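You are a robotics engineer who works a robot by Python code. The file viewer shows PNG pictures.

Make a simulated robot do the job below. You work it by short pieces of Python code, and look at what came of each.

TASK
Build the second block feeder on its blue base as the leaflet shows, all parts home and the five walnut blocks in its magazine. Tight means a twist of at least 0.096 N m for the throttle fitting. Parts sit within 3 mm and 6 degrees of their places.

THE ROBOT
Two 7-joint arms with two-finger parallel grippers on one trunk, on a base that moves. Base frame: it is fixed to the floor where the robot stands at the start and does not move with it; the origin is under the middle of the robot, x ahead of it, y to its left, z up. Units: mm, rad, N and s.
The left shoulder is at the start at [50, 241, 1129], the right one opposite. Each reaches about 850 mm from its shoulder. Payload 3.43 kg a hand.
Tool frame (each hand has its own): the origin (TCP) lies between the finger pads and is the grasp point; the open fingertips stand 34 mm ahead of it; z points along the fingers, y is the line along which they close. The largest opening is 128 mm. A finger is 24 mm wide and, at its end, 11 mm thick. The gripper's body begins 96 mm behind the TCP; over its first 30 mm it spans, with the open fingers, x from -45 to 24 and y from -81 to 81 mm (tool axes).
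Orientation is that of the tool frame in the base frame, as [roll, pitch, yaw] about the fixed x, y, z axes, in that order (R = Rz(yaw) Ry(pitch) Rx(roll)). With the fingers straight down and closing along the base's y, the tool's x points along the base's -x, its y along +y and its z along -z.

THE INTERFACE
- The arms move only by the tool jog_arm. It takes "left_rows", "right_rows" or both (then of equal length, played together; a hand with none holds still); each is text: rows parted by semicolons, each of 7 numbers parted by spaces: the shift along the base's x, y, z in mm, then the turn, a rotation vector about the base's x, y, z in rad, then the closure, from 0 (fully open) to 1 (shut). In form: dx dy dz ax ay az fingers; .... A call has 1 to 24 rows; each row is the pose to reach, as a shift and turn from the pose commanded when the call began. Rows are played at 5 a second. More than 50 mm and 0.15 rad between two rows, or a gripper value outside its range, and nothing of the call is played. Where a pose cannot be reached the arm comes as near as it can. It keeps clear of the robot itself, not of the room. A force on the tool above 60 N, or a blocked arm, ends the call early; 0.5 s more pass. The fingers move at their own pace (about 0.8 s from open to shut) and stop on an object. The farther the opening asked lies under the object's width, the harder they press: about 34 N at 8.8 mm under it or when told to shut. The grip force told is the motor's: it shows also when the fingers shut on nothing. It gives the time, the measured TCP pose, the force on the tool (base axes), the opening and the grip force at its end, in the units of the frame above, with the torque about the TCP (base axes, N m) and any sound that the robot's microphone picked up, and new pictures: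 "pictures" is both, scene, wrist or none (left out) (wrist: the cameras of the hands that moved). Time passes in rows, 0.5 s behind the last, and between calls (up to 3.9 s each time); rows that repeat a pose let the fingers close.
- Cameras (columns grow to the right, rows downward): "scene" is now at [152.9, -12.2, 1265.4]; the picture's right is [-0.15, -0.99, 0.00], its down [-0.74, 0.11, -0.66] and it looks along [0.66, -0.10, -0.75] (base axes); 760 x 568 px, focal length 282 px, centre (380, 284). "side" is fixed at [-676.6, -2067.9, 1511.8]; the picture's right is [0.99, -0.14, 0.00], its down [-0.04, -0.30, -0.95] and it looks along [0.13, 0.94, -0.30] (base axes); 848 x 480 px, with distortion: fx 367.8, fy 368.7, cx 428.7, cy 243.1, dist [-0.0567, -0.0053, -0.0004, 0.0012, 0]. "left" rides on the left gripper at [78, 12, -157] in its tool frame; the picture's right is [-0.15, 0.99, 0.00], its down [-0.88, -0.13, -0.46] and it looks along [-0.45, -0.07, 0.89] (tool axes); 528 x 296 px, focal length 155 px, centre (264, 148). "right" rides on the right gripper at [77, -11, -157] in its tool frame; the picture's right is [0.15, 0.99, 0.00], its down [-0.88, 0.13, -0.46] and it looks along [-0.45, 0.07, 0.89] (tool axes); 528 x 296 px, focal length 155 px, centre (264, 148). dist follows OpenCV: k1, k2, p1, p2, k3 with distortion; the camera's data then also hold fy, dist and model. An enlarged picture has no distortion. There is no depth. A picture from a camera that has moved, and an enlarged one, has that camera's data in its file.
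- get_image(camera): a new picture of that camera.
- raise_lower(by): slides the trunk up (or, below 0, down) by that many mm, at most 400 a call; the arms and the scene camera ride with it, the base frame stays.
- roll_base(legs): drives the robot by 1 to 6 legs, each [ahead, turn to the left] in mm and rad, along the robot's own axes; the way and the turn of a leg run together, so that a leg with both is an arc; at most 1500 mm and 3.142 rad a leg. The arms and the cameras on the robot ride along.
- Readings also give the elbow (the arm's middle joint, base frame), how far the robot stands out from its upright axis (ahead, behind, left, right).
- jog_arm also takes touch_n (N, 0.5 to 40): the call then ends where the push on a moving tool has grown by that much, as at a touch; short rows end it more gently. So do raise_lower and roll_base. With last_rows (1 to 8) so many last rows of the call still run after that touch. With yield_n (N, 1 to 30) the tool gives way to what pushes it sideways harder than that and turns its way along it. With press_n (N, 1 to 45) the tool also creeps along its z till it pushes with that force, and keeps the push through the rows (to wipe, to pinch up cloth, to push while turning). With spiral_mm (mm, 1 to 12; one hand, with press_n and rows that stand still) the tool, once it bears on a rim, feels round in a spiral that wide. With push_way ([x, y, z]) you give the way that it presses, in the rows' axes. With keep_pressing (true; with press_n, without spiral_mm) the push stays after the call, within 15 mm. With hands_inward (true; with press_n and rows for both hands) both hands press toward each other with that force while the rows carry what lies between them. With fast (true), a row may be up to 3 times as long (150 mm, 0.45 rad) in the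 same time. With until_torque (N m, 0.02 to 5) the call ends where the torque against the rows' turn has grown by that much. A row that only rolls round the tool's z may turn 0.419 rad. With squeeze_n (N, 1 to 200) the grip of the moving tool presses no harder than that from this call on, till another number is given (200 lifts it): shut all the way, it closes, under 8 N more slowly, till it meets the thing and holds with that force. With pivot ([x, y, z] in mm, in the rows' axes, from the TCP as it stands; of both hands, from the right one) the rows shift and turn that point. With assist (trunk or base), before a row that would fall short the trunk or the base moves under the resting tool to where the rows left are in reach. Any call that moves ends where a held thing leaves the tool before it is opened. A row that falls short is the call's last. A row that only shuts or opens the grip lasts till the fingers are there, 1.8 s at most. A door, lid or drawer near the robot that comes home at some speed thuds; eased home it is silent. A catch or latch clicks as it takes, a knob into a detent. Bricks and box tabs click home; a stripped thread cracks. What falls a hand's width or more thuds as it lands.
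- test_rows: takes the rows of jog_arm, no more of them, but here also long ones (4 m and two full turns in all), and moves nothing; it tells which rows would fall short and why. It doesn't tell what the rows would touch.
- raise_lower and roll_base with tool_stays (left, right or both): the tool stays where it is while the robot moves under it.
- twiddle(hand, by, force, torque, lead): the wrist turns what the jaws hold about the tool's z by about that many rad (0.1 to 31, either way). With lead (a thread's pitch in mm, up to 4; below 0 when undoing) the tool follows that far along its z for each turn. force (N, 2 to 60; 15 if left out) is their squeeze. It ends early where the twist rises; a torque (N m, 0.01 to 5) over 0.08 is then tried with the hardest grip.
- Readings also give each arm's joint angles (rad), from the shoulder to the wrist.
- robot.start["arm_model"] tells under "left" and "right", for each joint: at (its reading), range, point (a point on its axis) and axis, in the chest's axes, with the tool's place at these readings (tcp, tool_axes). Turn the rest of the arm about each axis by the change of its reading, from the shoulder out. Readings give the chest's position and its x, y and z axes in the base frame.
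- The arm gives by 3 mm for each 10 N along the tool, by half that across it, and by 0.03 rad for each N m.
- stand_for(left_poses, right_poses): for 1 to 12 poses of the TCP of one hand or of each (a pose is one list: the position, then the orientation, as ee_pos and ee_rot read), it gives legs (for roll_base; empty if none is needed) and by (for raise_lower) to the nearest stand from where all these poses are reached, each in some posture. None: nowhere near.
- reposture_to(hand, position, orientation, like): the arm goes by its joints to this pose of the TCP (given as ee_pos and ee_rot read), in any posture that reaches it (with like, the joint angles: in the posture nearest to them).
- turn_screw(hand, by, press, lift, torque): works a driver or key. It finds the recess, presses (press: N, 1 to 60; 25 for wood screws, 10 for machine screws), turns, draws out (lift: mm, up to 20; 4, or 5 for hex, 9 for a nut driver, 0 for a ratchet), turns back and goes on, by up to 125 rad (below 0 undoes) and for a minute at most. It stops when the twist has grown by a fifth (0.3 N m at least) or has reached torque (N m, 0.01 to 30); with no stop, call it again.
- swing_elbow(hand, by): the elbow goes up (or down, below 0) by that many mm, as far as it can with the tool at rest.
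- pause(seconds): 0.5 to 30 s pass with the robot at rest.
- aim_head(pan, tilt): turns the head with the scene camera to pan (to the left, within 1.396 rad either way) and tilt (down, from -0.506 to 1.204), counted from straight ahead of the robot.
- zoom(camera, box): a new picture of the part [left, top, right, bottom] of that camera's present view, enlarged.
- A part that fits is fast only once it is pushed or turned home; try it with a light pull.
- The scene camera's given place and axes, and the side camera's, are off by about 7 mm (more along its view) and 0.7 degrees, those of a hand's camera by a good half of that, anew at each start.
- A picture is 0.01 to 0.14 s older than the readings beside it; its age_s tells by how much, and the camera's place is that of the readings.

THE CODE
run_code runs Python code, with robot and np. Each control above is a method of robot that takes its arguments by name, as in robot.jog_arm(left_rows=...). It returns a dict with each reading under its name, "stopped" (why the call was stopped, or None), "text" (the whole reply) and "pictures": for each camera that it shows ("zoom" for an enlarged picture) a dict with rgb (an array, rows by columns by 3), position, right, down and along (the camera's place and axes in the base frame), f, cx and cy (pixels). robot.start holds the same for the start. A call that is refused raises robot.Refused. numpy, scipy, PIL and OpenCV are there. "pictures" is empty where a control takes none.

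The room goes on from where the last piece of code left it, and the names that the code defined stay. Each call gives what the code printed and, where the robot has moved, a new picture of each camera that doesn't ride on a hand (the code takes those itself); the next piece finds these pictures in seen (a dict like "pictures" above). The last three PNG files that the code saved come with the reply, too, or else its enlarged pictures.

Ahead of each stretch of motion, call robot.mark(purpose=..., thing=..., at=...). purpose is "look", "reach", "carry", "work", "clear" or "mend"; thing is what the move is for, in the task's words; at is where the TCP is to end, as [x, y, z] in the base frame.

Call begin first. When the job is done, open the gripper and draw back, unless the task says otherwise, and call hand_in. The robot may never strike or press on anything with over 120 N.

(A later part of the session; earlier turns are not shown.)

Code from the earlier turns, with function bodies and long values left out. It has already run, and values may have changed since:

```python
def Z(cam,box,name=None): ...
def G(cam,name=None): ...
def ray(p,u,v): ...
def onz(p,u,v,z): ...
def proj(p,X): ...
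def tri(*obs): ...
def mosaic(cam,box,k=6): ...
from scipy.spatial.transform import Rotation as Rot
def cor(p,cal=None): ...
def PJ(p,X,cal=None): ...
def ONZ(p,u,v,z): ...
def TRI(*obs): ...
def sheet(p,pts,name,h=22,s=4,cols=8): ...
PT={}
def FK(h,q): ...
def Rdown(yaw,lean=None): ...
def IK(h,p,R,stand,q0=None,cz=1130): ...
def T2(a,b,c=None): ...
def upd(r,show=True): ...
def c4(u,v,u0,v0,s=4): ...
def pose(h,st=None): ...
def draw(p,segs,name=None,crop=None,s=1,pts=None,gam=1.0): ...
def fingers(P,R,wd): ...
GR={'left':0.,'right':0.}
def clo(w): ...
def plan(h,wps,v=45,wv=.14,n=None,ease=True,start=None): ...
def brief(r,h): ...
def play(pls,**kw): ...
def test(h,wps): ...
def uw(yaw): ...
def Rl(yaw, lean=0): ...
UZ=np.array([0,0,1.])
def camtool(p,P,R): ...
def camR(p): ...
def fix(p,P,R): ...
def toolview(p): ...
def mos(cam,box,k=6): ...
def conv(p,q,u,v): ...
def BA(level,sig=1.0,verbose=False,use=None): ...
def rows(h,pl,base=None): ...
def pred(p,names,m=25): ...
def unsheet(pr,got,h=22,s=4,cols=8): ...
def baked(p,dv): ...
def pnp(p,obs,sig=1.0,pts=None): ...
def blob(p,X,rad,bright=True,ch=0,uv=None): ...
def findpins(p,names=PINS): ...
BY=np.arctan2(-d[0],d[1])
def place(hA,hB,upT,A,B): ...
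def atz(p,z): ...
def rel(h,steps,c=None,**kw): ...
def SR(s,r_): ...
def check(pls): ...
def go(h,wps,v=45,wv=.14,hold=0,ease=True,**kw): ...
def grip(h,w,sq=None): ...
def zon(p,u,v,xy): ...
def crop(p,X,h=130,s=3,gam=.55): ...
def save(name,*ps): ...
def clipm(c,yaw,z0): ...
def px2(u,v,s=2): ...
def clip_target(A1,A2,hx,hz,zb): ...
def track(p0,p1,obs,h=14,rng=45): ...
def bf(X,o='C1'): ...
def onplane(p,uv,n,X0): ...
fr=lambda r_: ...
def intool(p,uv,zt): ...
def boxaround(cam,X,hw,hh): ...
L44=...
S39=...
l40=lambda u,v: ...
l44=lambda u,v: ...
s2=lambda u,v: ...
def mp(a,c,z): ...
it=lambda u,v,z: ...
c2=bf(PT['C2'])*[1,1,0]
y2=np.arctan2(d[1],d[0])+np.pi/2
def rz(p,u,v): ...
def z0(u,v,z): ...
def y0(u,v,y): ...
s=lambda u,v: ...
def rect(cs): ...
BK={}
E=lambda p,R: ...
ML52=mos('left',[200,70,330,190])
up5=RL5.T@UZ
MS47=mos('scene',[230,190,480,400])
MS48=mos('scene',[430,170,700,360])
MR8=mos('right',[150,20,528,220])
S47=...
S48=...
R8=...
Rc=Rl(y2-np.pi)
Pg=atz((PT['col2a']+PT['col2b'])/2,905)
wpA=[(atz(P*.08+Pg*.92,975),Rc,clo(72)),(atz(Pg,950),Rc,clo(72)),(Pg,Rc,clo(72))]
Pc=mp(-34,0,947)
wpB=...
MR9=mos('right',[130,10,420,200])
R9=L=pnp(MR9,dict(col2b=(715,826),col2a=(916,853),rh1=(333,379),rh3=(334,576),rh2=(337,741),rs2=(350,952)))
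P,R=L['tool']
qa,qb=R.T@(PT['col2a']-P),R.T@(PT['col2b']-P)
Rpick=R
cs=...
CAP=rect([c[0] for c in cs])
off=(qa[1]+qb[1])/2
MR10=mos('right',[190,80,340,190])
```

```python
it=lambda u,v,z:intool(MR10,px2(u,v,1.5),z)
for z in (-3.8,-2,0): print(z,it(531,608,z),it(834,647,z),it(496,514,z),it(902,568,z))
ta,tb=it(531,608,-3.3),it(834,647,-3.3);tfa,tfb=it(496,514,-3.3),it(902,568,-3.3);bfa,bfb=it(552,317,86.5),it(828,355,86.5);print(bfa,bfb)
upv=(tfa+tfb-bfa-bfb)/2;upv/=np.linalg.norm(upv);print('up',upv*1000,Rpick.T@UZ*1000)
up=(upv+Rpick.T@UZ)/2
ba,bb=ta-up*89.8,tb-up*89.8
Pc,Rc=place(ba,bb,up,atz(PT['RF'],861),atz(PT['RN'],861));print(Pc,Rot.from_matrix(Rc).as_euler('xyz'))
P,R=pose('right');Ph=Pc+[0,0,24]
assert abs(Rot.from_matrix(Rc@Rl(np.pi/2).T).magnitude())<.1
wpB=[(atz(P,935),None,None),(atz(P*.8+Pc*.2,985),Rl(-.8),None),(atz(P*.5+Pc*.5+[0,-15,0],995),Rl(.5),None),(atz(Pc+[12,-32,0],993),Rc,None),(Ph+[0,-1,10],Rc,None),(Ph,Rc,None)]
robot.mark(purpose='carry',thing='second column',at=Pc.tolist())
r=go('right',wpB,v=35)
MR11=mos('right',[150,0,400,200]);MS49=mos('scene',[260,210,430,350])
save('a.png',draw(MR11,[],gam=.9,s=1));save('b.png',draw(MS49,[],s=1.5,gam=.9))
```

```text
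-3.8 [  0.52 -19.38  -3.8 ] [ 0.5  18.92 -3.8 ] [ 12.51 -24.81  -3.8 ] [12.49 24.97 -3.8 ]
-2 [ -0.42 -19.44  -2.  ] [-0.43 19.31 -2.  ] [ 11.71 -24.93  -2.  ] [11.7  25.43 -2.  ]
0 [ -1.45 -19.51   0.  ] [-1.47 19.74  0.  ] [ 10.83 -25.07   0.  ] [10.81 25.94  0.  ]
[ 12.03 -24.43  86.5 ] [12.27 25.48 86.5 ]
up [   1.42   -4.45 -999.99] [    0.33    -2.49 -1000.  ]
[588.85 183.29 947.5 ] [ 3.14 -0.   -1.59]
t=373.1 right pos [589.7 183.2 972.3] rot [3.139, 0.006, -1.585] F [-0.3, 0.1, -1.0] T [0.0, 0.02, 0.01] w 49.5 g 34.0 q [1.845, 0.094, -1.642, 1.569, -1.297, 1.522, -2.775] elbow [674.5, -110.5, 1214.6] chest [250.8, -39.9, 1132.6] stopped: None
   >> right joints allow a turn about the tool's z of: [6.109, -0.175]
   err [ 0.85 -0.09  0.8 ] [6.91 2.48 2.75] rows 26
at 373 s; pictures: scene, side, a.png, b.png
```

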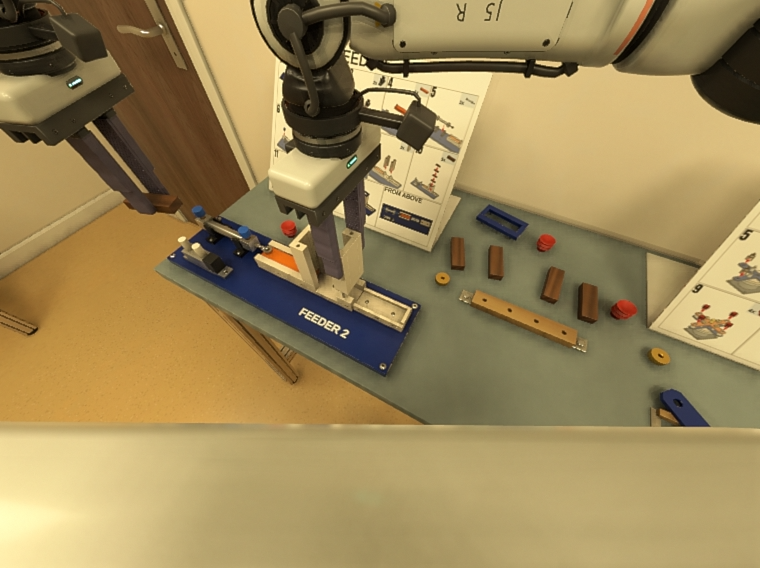

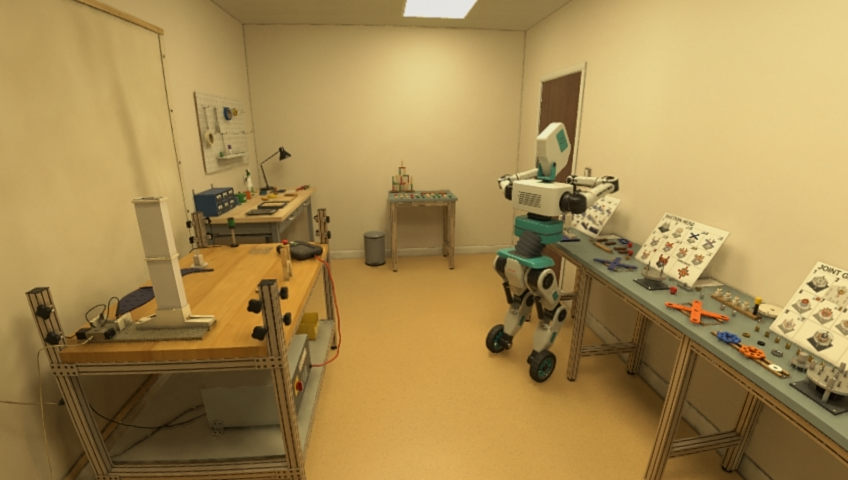

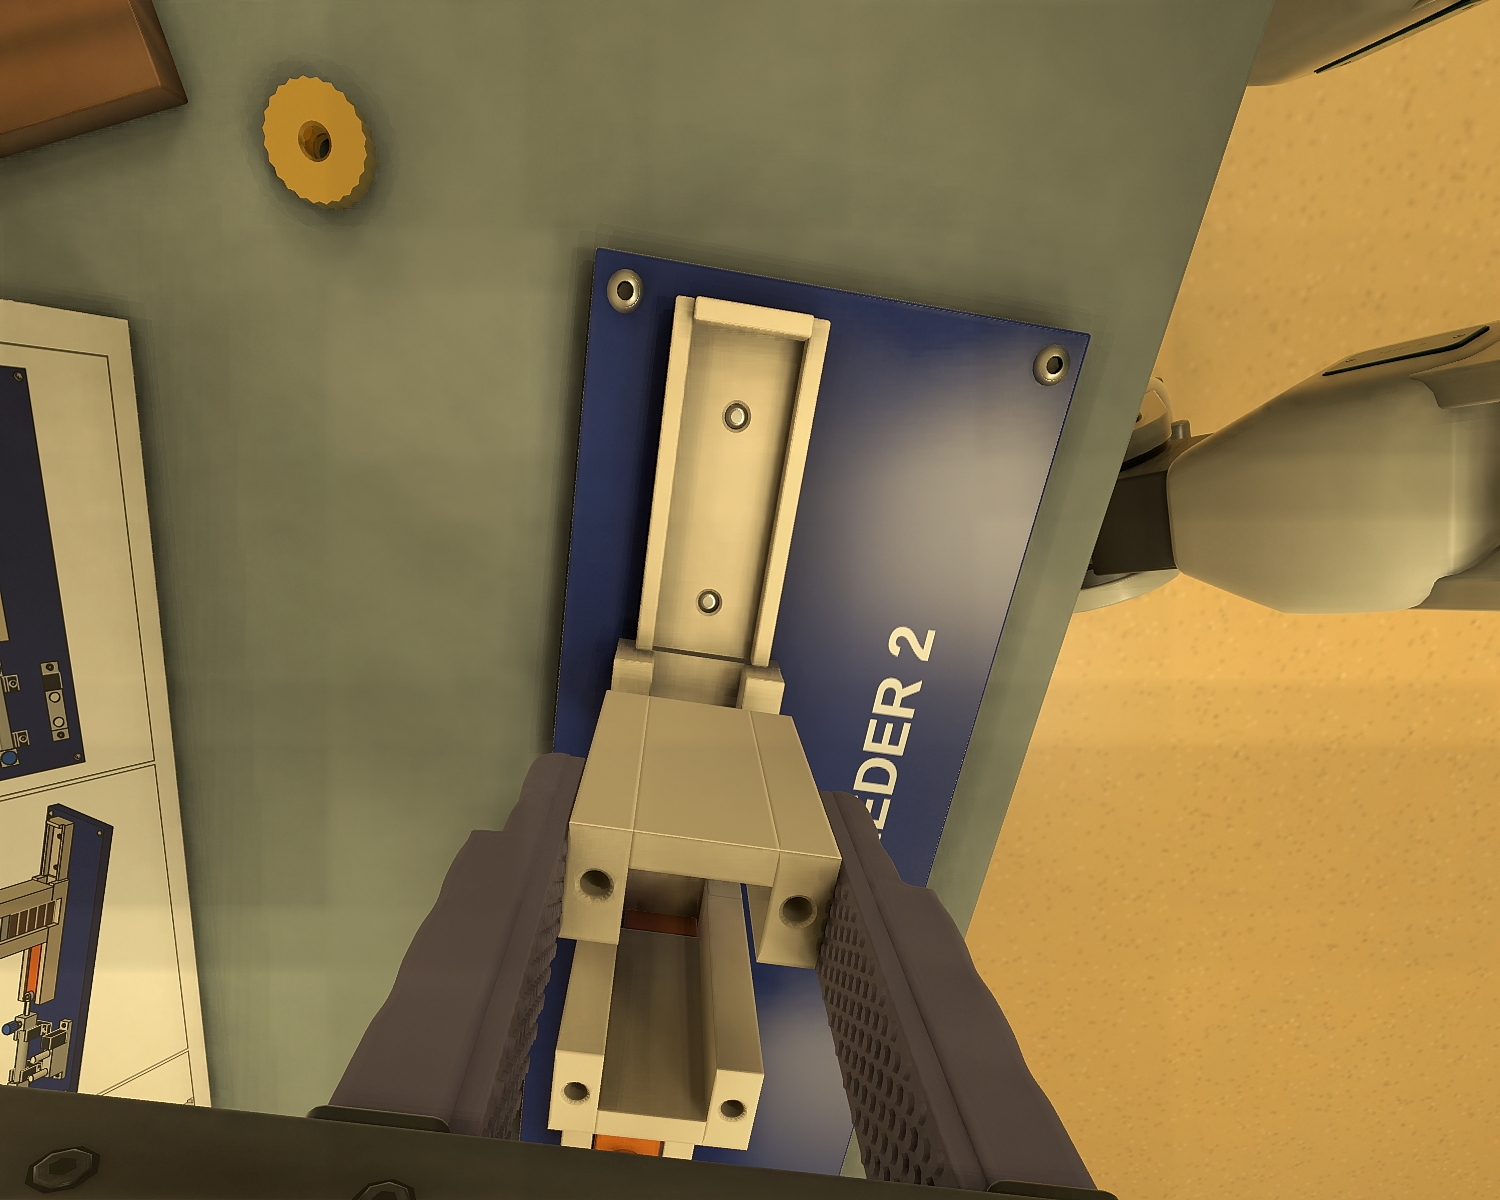

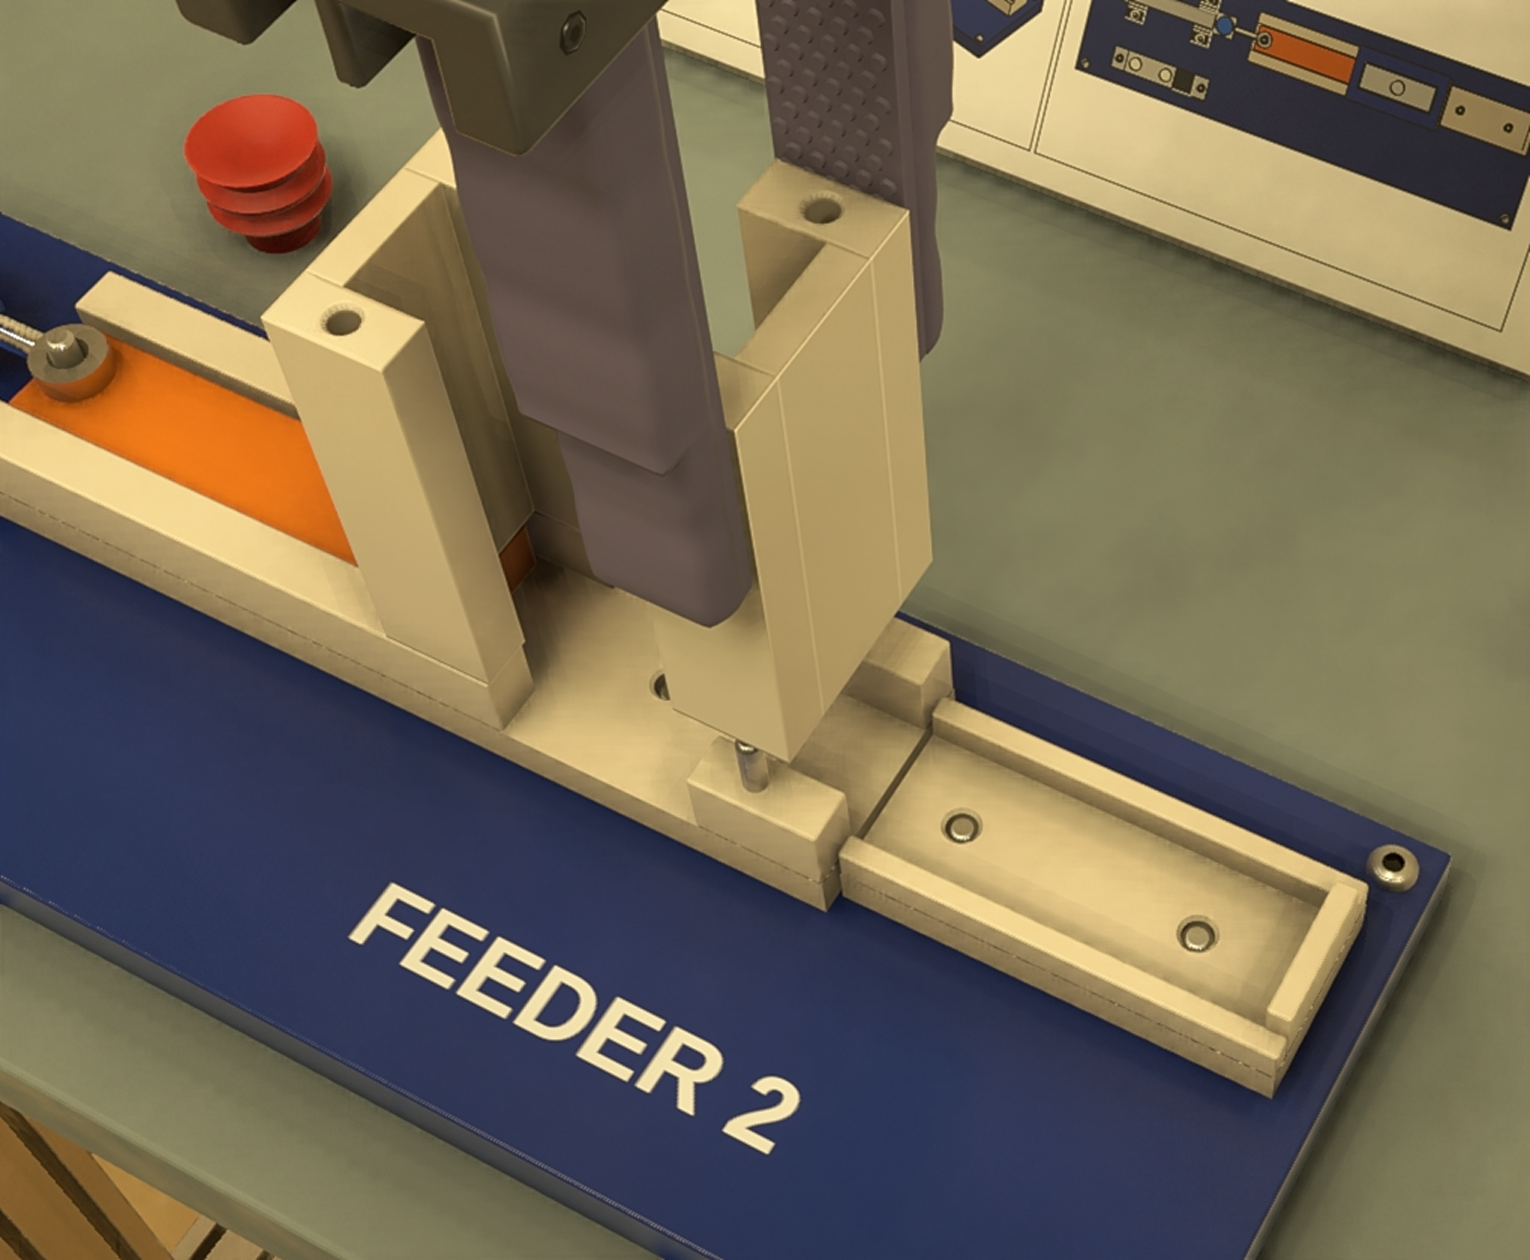

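```python
PT['HLF']=mp(33.9,19.4,951);PT['HLN']=mp(33.9,-19.3,951)
L=pnp(MR11,dict(T2=(737,416),T1=(709,602),SBR=(625,290),SFR=(1054,365),nut=(315,141),HLF=(576,1091),HLN=(733,1109)))
S=pnp(MS49,{k:px2(*v,1.5) for k,v in dict(T1=(962,828),T2=(1197,935),SBR=(1394,862),HLN=(343,321),pp=(61,341)).items()})
s=lambda u,v:(S,*px2(u,v,1.5))
P,R=L['tool'];print(P,Pc-P,Rot.from_matrix(Rc@R.T).as_rotvec()*1000)
print('holes',bf(P+R@ba)-c2,bf(P+R@bb)-c2)
for n,a,b in [('foot far',(607,690),(932,560)),('foot near',(792,716),(789,762)),('wall far',(612,657),(949,641)),('wall near',(784,681),(817,840)),('wall near in',(745,676),(847,797)),('top far',(570,823),(909,211)),('top near',(841,858),(735,431)),('tophole',(597,883),(822,209)),('HLN',(733,1109),(343,321))]:
    X,e=TRI((L,*a),s(*b));print(n,bf(X)-c2,e)
print(bf(ONZ(*s(673,709),885.5))-c2, bf(ONZ(*s(688,781),861))-c2)
```

```text
pnp right dv [ 0.59 -0.52 -0.35] [ 0.63 -0.01  1.85] res {'T2': [-0.6, 0.6], 'T1': [-0.9, -0.8], 'SBR': [0.6, 0.6], 'SFR': [0.9, 0.1], 'nut': [0.2, -0.7], 'HLF': [0.1, 0.1], 'HLN': [-0.3, -0.2]}
pnp scene dv [ 0.38  0.48 -0.8 ] [0.69 0.46 0.22] res {'T1': [0.6, 0.2], 'T2': [0.4, 1.3], 'SBR': [-0.2, -1.2], 'HLN': [-0.6, 1.1], 'pp': [0.0, -1.9]}
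[589.48 181.77 971.93] [ -0.63   1.52 -24.43] [-4.16 -1.97 -1.19]
holes [-35.13  19.69 885.39] [-35.18 -18.73 885.47]
foot far [-47.21  25.32 885.19] [0.0, 0.0]
foot near [-47.49 -24.82 885.85] [0.1, 0.1]
wall far [-49.63  25.86 859.99] [0.3, 0.3]
wall near [-50.53 -24.52 861.21] [0.0, 0.0]
wall near in [-49.89 -13.19 859.35] [0.0, 0.0]
top far [-47.58  25.76 975.05] [0.2, 0.2]
top near [-47.66 -24.27 975.05] [0.1, 0.1]
tophole [-35.87  19.64 975.14] [0.1, 0.1]
HLN [ 33.54 -19.28 951.53] [0.0, 0.0]
[-23.38 -24.85 885.5 ] [-22.82 -24.83 861.  ]
at 373 s; pictures: none, as the robot has not moved
```

```python
r=rel('right',[(-.35,1.15,-z) for z in (3,6.5,9.5,12,15,19,23,26,29,32)],touch_n=14)
MR12=mos('right',[150,0,400,200]);MS50=mos('scene',[260,210,430,350])
save('b.png',draw(MS50,[],s=1.5,gam=1.0))
```

```text
t=375.7 right pos [588.3 182.8 948.1] rot [3.141, 0.006, -1.585] F [0.3, -0.9, 2.5] T [-0.06, -0.1, 0.02] w 49.5 g 34.6 q [1.806, 0.089, -1.67, 1.581, -1.337, 1.487, -2.761] elbow [679.5, -104.3, 1201.2] chest [250.7, -40.1, 1132.5] stopped: stopped in row 10 (right hand): the force on the tool changed by as much as was asked; the commanded pose now lies on the row's line, as far along as the tool got
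   >> right joints allow a turn about the tool's z of: [6.109, -0.175] | stopped in row 10 (right hand): the force on the tool changed by as much as was asked; the commanded pose now lies on the row's line, as far along as the tool got
at 376 s; pictures: scene, side, b.png
```

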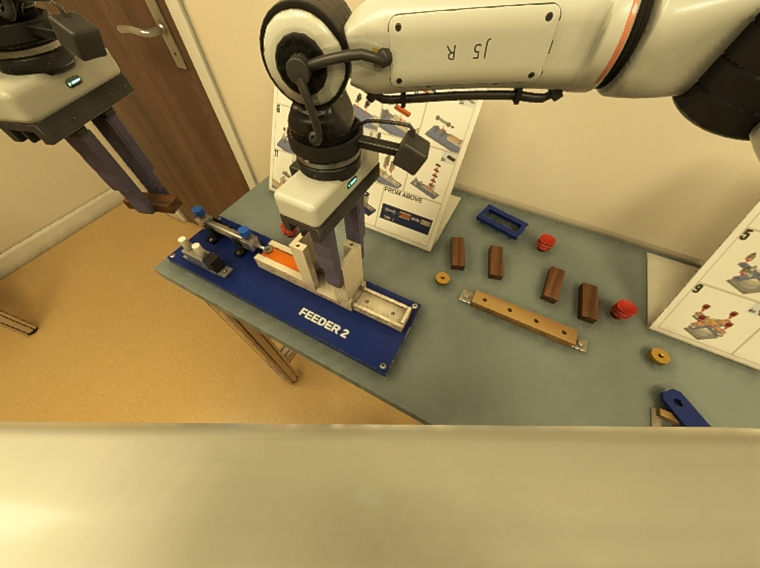

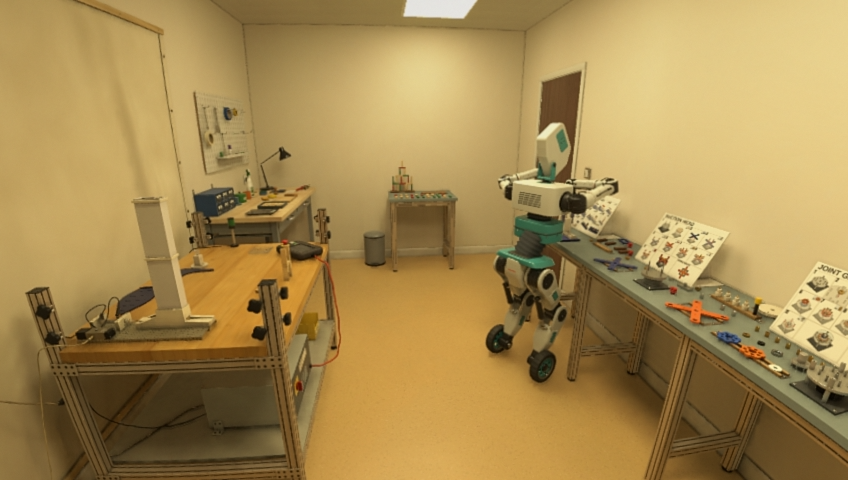

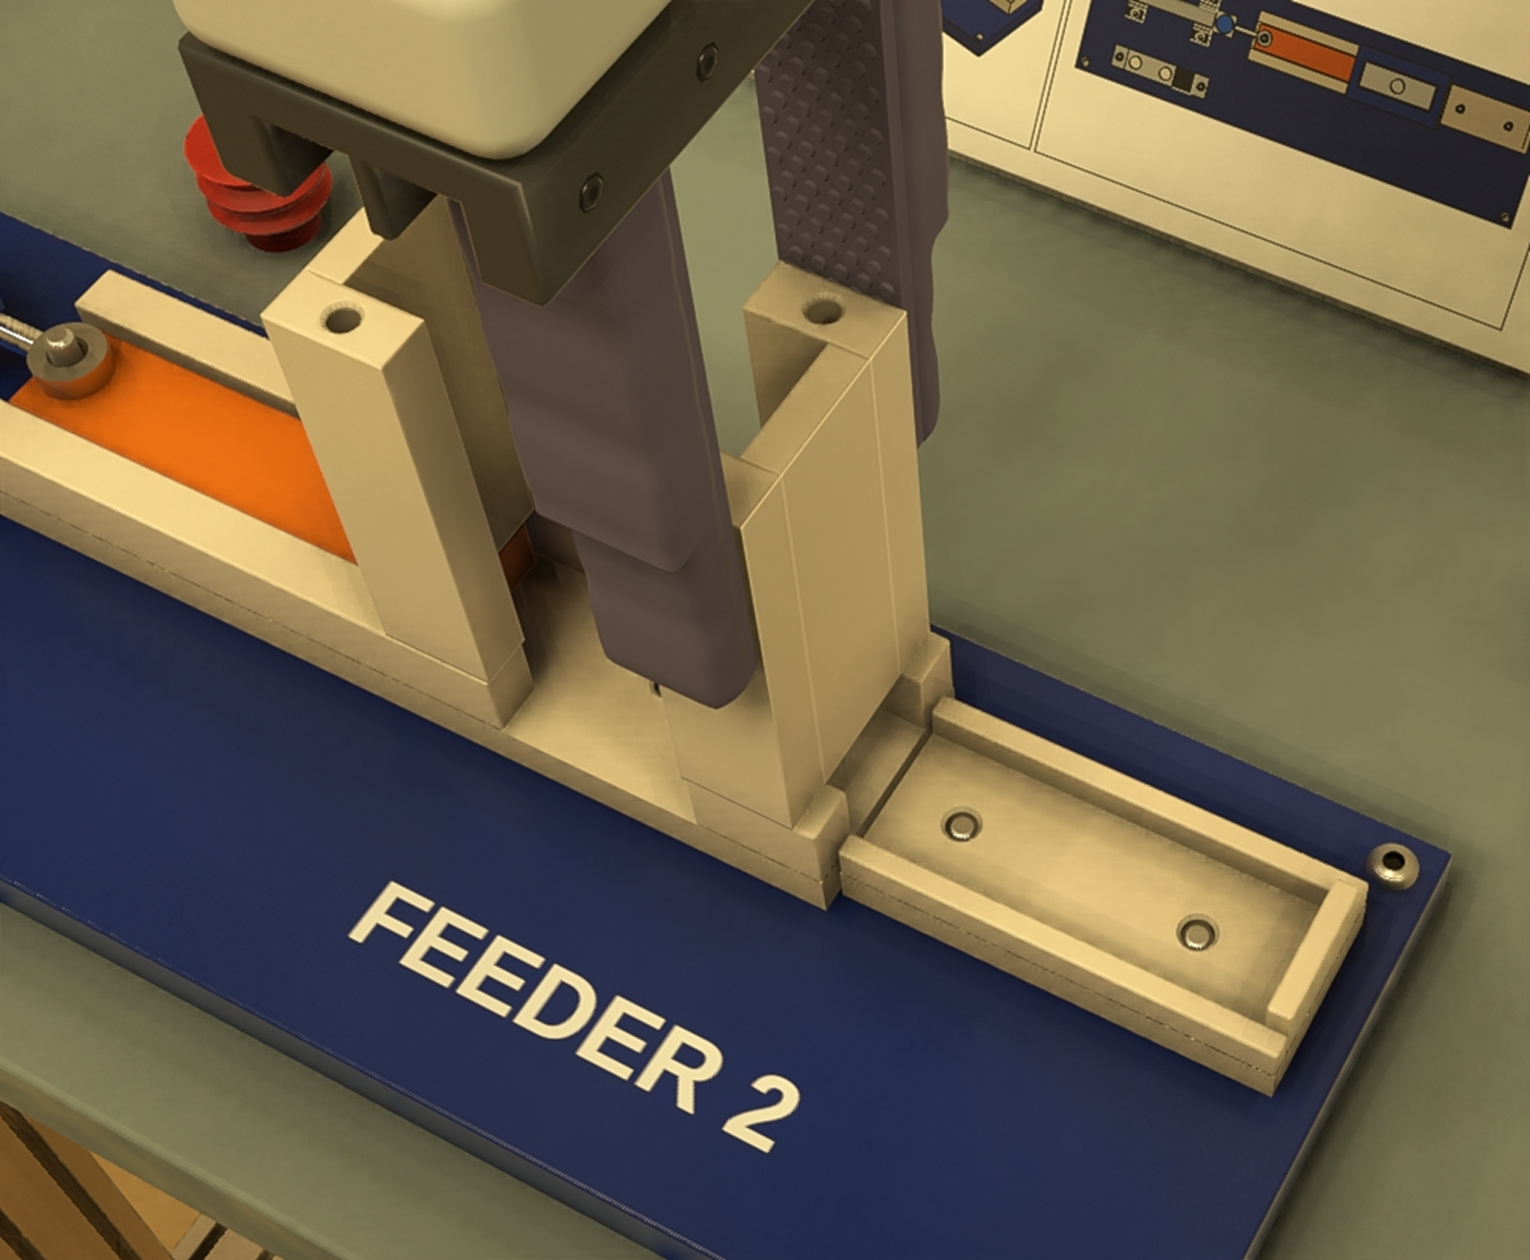

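```python
L=pnp(MR12,track(MR11,MR12,dict(T2=(737,416),T1=(709,602),SBR=(625,290),SFR=(1054,365),nut=(315,141))))
S=pnp(MS50,{k:px2(*v,1.5) for k,v in dict(T1=(962,826),T2=(1197,933),SBR=(1394,860),HLN=(343,319),pp=(61,339)).items()})
s=lambda u,v:(S,*px2(u,v,1.5))
P,R=L['tool'];print('holes',bf(P+R@ba)-c2,bf(P+R@bb)-c2,'top',bf(P+R@ta)-c2,bf(P+R@tb)-c2)
for n,a,b in [('foot far',(607,690),(929,631)),('foot near',(792,716),(791,828)),('top far',(570,823),(907,312)),('top near',(841,858),(742,527)),('tophole',(597,883),(822,311))]:
    X,e=TRI((L,*a),s(*b));print(n,bf(X)-c2,e)
c=crop(S,mp(-35,-25,861),75,7,1.5)
save('a.png',draw(c,[],pts=[mp(a,-25,861) for a in(-22,-46,-50)]))
c=crop(S,mp(33,-25,861),75,7,1.5)
save('b.png',draw(c,[],pts=[mp(a,-25,861) for a in(22,46)]))
save('c.png',draw(MR12,[],crop=[450,500,1000,1200],s=1.6))
```

```text
pnp right dv [-0.22  1.04 -0.52] [-0.07 -0.51  0.99] res {'T2': [-0.8, 0.9], 'T1': [-1.1, -1.2], 'SBR': [0.8, 1.5], 'SFR': [1.0, -0.1], 'nut': [-0.2, -0.8]}
pnp scene dv [ 0.41  0.63 -0.78] [0.43 0.51 0.24] res {'T1': [0.6, 0.2], 'T2': [0.4, 1.3], 'SBR': [-0.2, -1.1], 'HLN': [-0.6, 1.0], 'pp': [0.1, -1.7]}
holes [-33.7   19.3  862.56] [-33.75 -19.13 862.58] top [-34.17  19.65 952.36] [-34.22 -18.77 952.38]
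foot far [-45.44  24.97 861.18] [0.0, 0.0]
foot near [-45.74 -25.37 862.13] [0.2, 0.2]
top far [-45.89  25.28 951.22] [0.3, 0.3]
top near [-46.18 -24.93 951.6 ] [0.1, 0.1]
tophole [-33.8   19.15 950.85] [0.1, 0.1]
at 376 s; pictures: a.png, b.png, c.png
```

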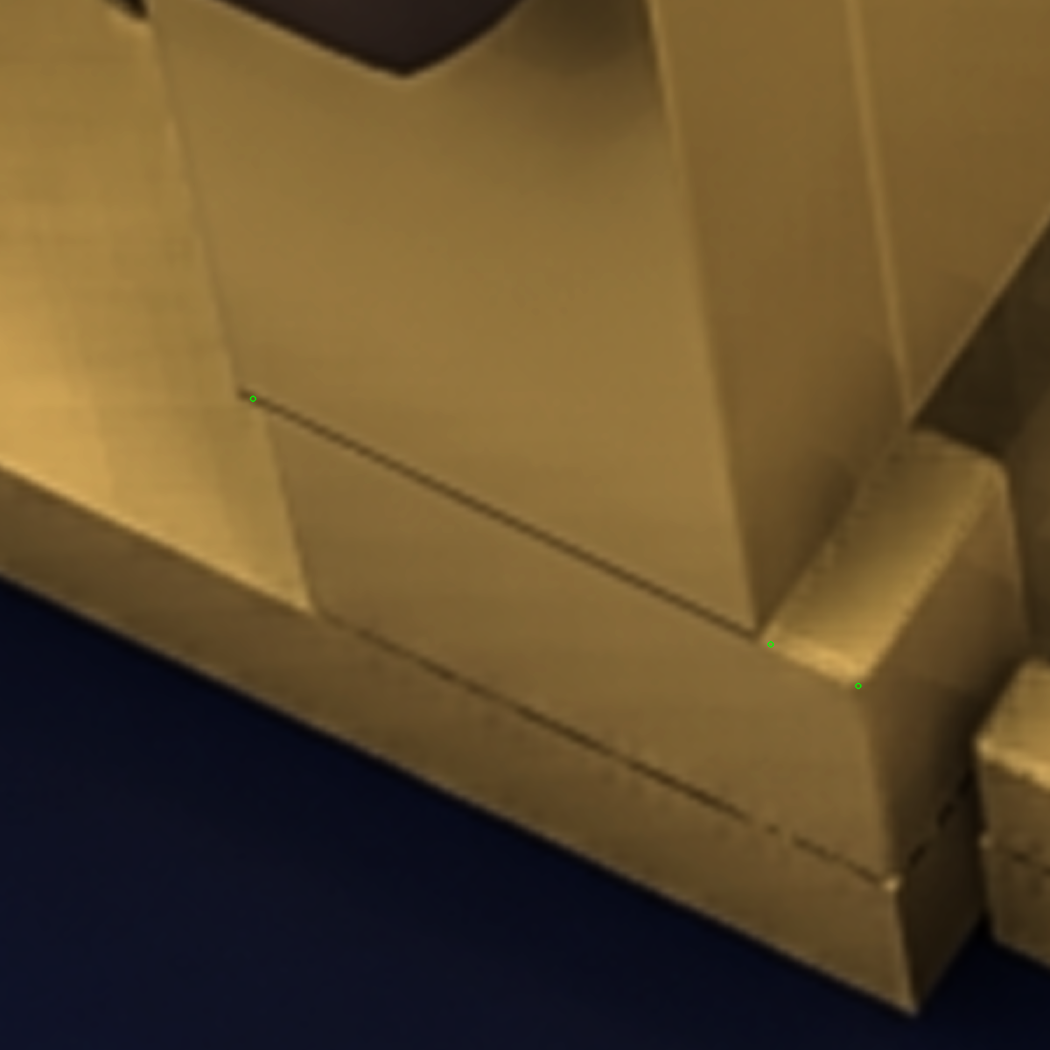

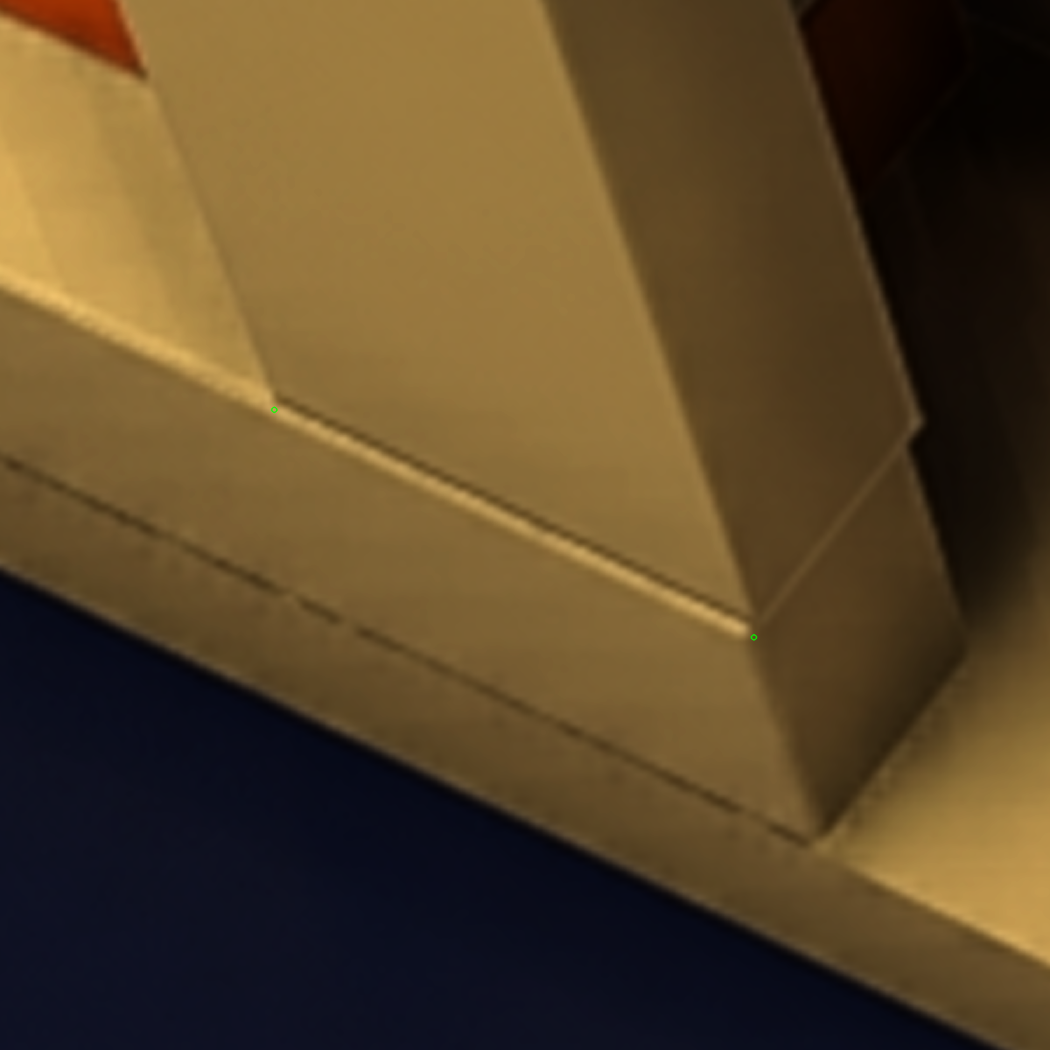

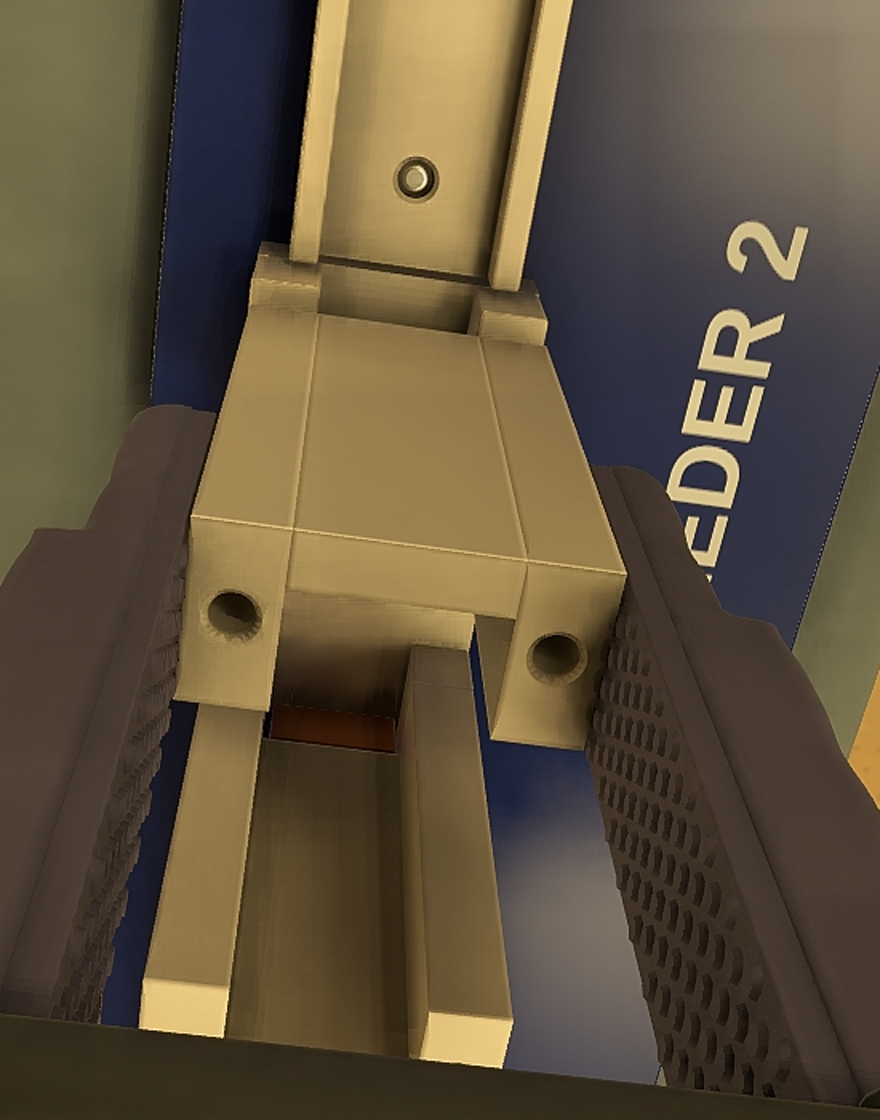

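```python
robot.mark(purpose='carry',thing='second column',at=[588.5,182.3,948])
rel('right',[(.15,-.65,.9,-.0045,0,0)])
robot.mark(purpose='clear',thing='second column',at=[588,182,1000])
rel('right',[(0,0,0)],c=clo(68))
it=lambda u,v,z:intool(ML52,px2(u,v,1.5),z)
for z in (21.4,22.4):print(rect([it(*q,z) for q in [(651,342),(709,832),(550,853),(459,372)]]))
print(it(644,319,37),it(465,346,37),up5)
b=BK['b1'];Pg=atz(b['c'],858.5);Rb=Rl(b['ang']);print(Pg)
P,R=pose('right')
wpR=[(atz(P,985),None,clo(68)),(atz(P*.9+Pg*.1,1003),None,clo(68)),(atz(P*.5+Pg*.5,990),Rl(.95),clo(66)),(atz(P*.02+Pg*.98,935),Rb,clo(42)),(atz(Pg,890),Rb,clo(42)),(Pg,Rb,clo(42))]
for p,Rr,c in plan('right',wpR,35): print(p,round(128*(1-c)),Rot.from_matrix(Rr).as_euler('xyz')[2].round(2))
check({'right':plan('right',wpR,35)})
MS51=mos('scene',[260,210,430,350])
save('b.png',draw(MS51,[],s=1.5,gam=1.0))
```

```text
t=376.2 right pos [590.8 183.2 949. ] rot [3.132, 0.003, -1.586] F [-0.3, 0.8, -1.7] T [0.06, 0.02, -0.01] w 49.5 g 34.6 q [1.805, 0.093, -1.669, 1.576, -1.33, 1.491, -2.77] elbow [675.3, -102.8, 1201.5] chest [251.0, -39.8, 1132.6] stopped: None
   >> right joints allow a turn about the tool's z of: [6.109, -0.175]
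t=376.9 right pos [590.6 183.4 949.1] rot [3.134, -0.004, -1.584] F [0.1, 1.1, -0.7] T [-0.01, -0.05, -0.01] w 67.4 g 0.2 q [1.806, 0.086, -1.67, 1.569, -1.328, 1.496, -2.772] elbow [679.6, -102.5, 1203.8] chest [250.8, -39.9, 1132.7] stopped: None
   >> right joints allow a turn about the tool's z of: [6.109, -0.175]
{'c': array([-0.45,  0.24, 21.4 ]), 'ang': np.float64(-3.135071365976406), 'L': np.float64(73.50790302107434), 'W': np.float64(24.28454085909955), 'cs': array([[ 36.3 ,  12.73,  21.4 ],
       [-37.24,  12.03,  21.4 ],
       [-37.18, -12.04,  21.4 ],
       [ 36.3 , -11.77,  21.4 ]])}
{'c': array([-0.9 ,  0.19, 22.4 ]), 'ang': np.float64(-3.135071365976406), 'L': np.float64(73.92531840513989), 'W': np.float64(24.422440874376143), 'cs': array([[ 36.06,  12.76,  22.4 ],
       [-37.89,  12.05,  22.4 ],
       [-37.83, -12.15,  22.4 ],
       [ 36.06, -11.89,  22.4 ]])}
[35.84 12.61 37.  ] [ 36.   -12.03  37.  ] [ 0. -0. -1.]
[777.95  47.4  858.5 ]
[590.6  183.4  972.15] 68 -1.58
[ 602.52  174.74 1000.32] 68 -1.58
[ 623.38  159.61 1002.5 ] 68 -1.69
[ 640.49  147.19 1000.43] 67 -1.83
[656.72 135.4  997.08] 67 -1.97
[673.48 123.24 992.82] 66 -2.11
[692.64 109.33 987.72] 64 -2.25
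[717.37  91.38 979.48] 58 -2.39
[743.18  72.64 967.59] 53 -2.53
[764.21  57.38 952.12] 47 -2.67
[774.61  49.83 933.01] 42 -2.8
[777.83  47.49 897.42] 42 -2.8
[777.95  47.4  870.79] 42 -2.8
[777.95  47.4  858.5 ] 42 -2.8
at 377 s; pictures: scene, side, b.png
```

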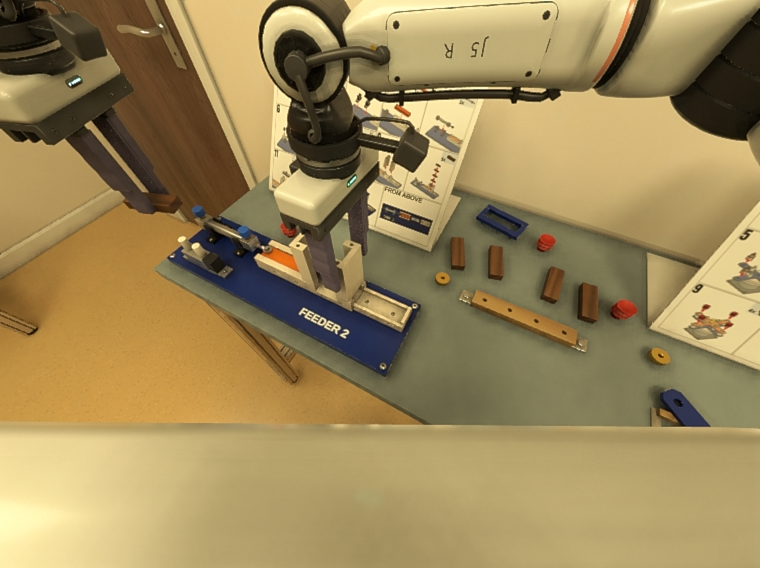

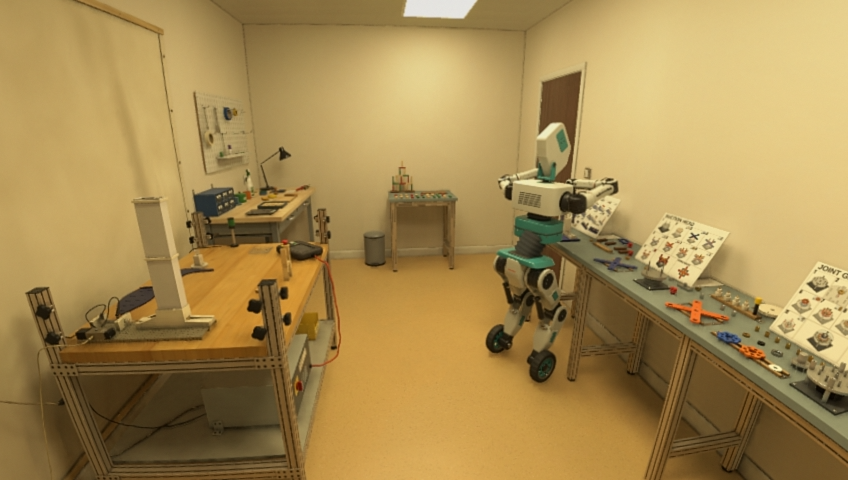

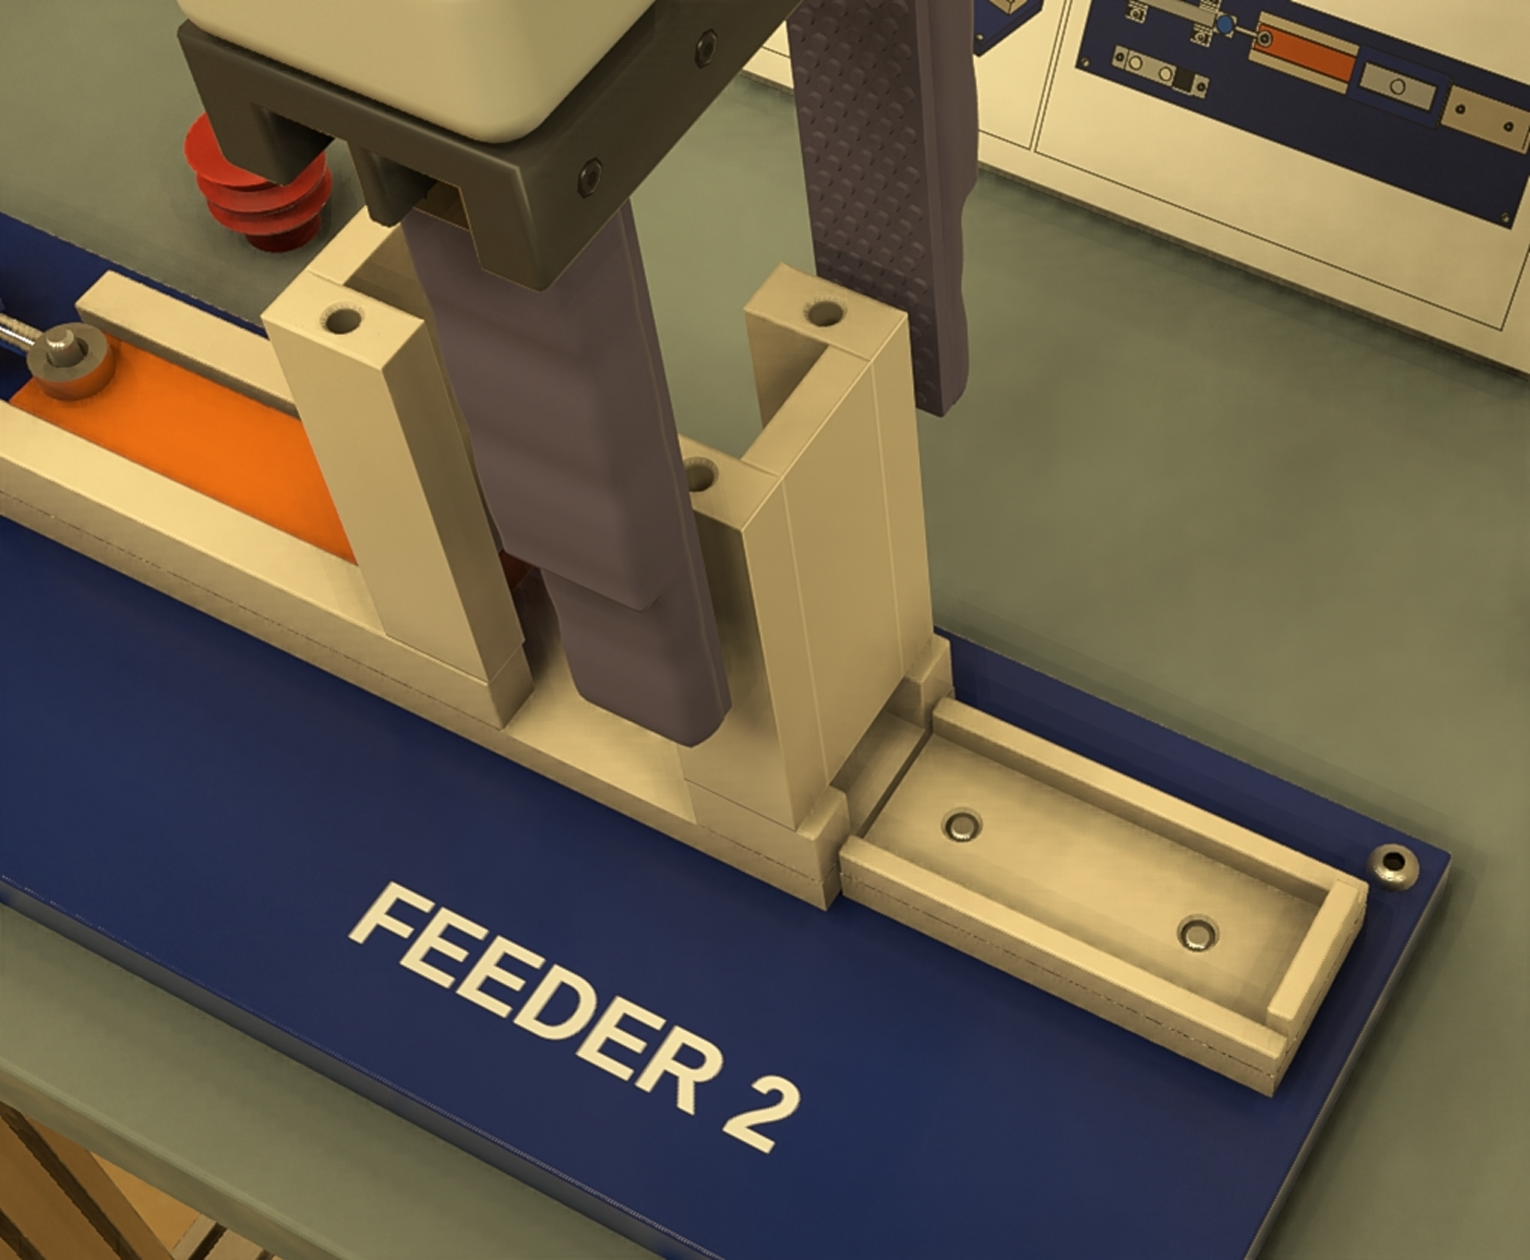

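```python
print('cup',TRI((L44,*px2(412,416,.9)),(S39,*px2(1344,553,1.3)),(R8,*px2(662,519,.8))))
hb=np.array([-.8,.15,22.2])
def magpose(hb,up,sgn,ztop,ya=0.,cen=(0,0)):
    a=np.array([np.cos(ya),np.sin(ya),0]);a=a-(a@up)*up;a/=np.linalg.norm(a)
    return place(hb+a*37,hb-a*37,up,mp(cen[0]-37*sgn,cen[1],ztop),mp(cen[0]+37*sgn,cen[1],ztop))
Pm,Rm=magpose(hb,up5,1,951+15.3+7,ya=.003);print(Pm,Rot.from_matrix(Rm).as_euler('xyz'))
b=BK['b3'];Pg=atz(b['c'],858.5);Rb=Rl(b['ang'])
P,R=pose('right')
wpR=[(atz(P,985),None,clo(68)),(atz(P*.94+Pg*.06,1003),None,clo(68)),(atz(P*.5+Pg*.5,985),Rl(.8),clo(66)),(atz(P*.02+Pg*.98,925),Rb,clo(40)),(atz(Pg,890),Rb,clo(40)),(Pg,Rb,clo(40))]
plR=plan('right',wpR,38)
PL,RL=pose('left')
plL=plan('left',[(atz(PL*.1+Pm*.9,1010),Rm,None),(Pm,Rm,None)],38)
plL=[(PL,RL,GR['left'])]*(len(plR)+1-len(plL))+plL
print(len(plR),len(plL),min(np.linalg.norm(a[0]-b_[0]) for a,b_ in zip(plL,plR)))
check({'left':plL,'right':plR})
robot.mark(purpose='carry',thing='walnut block',at=mp(0,0,882).tolist())
r=play({'left':plL,'right':plR})
ML53=mos('left',[150,0,400,200]);MS52=mos('scene',[260,190,430,350])
save('a.png',draw(ML53,[],gam=.9,s=1));save('b.png',draw(MS52,[],s=1.4,gam=.9))
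```

```text
cup (array([ 774.78, -244.08,  847.98]), [0.2, 0.3, 0.5])
[589.45 216.27 995.5 ] [-3.14 -0.   -1.59]
17 18 305.07950905043566
t=381.7 left pos [589.7 218.2 996.4] rot [3.141, 0.003, -1.588] F [-0.4, -0.2, -0.6] T [0.01, 0.02, 0.04] w 24.0 g 34.0 q [1.731, 0.463, -1.443, 1.782, -1.388, 1.735, -0.709] elbow [384.5, 434.2, 1181.3] chest [251.6, -39.6, 1131.3] stopped: None
   >> left joints allow a turn about the tool's z of: [2.269, -4.189] | right joints allow a turn about the tool's z of: [4.887, -1.047]
   err [0.25 1.93 0.9 ] [ 4.28  0.54 -2.86] rows 18
t=381.7 right pos [ 784.6 -135.3  857.9] rot [-3.142, 0.004, 3.104] F [0.5, -0.7, 0.8] T [0.01, 0.03, -0.01] w 39.6 g 0.1 q [1.784, 1.101, -1.957, 1.873, -1.539, 1.354, -1.89] elbow [661.3, -401.2, 1158.3] chest [251.6, -39.6, 1131.3] stopped: None
   >> left joints allow a turn about the tool's z of: [2.269, -4.189] | right joints allow a turn about the tool's z of: [4.887, -1.047]
   err [-0.58 -1.93 -0.6 ] [ 0.25 -4.01  4.79] rows 18
at 382 s; pictures: scene, side, a.png, b.png
```

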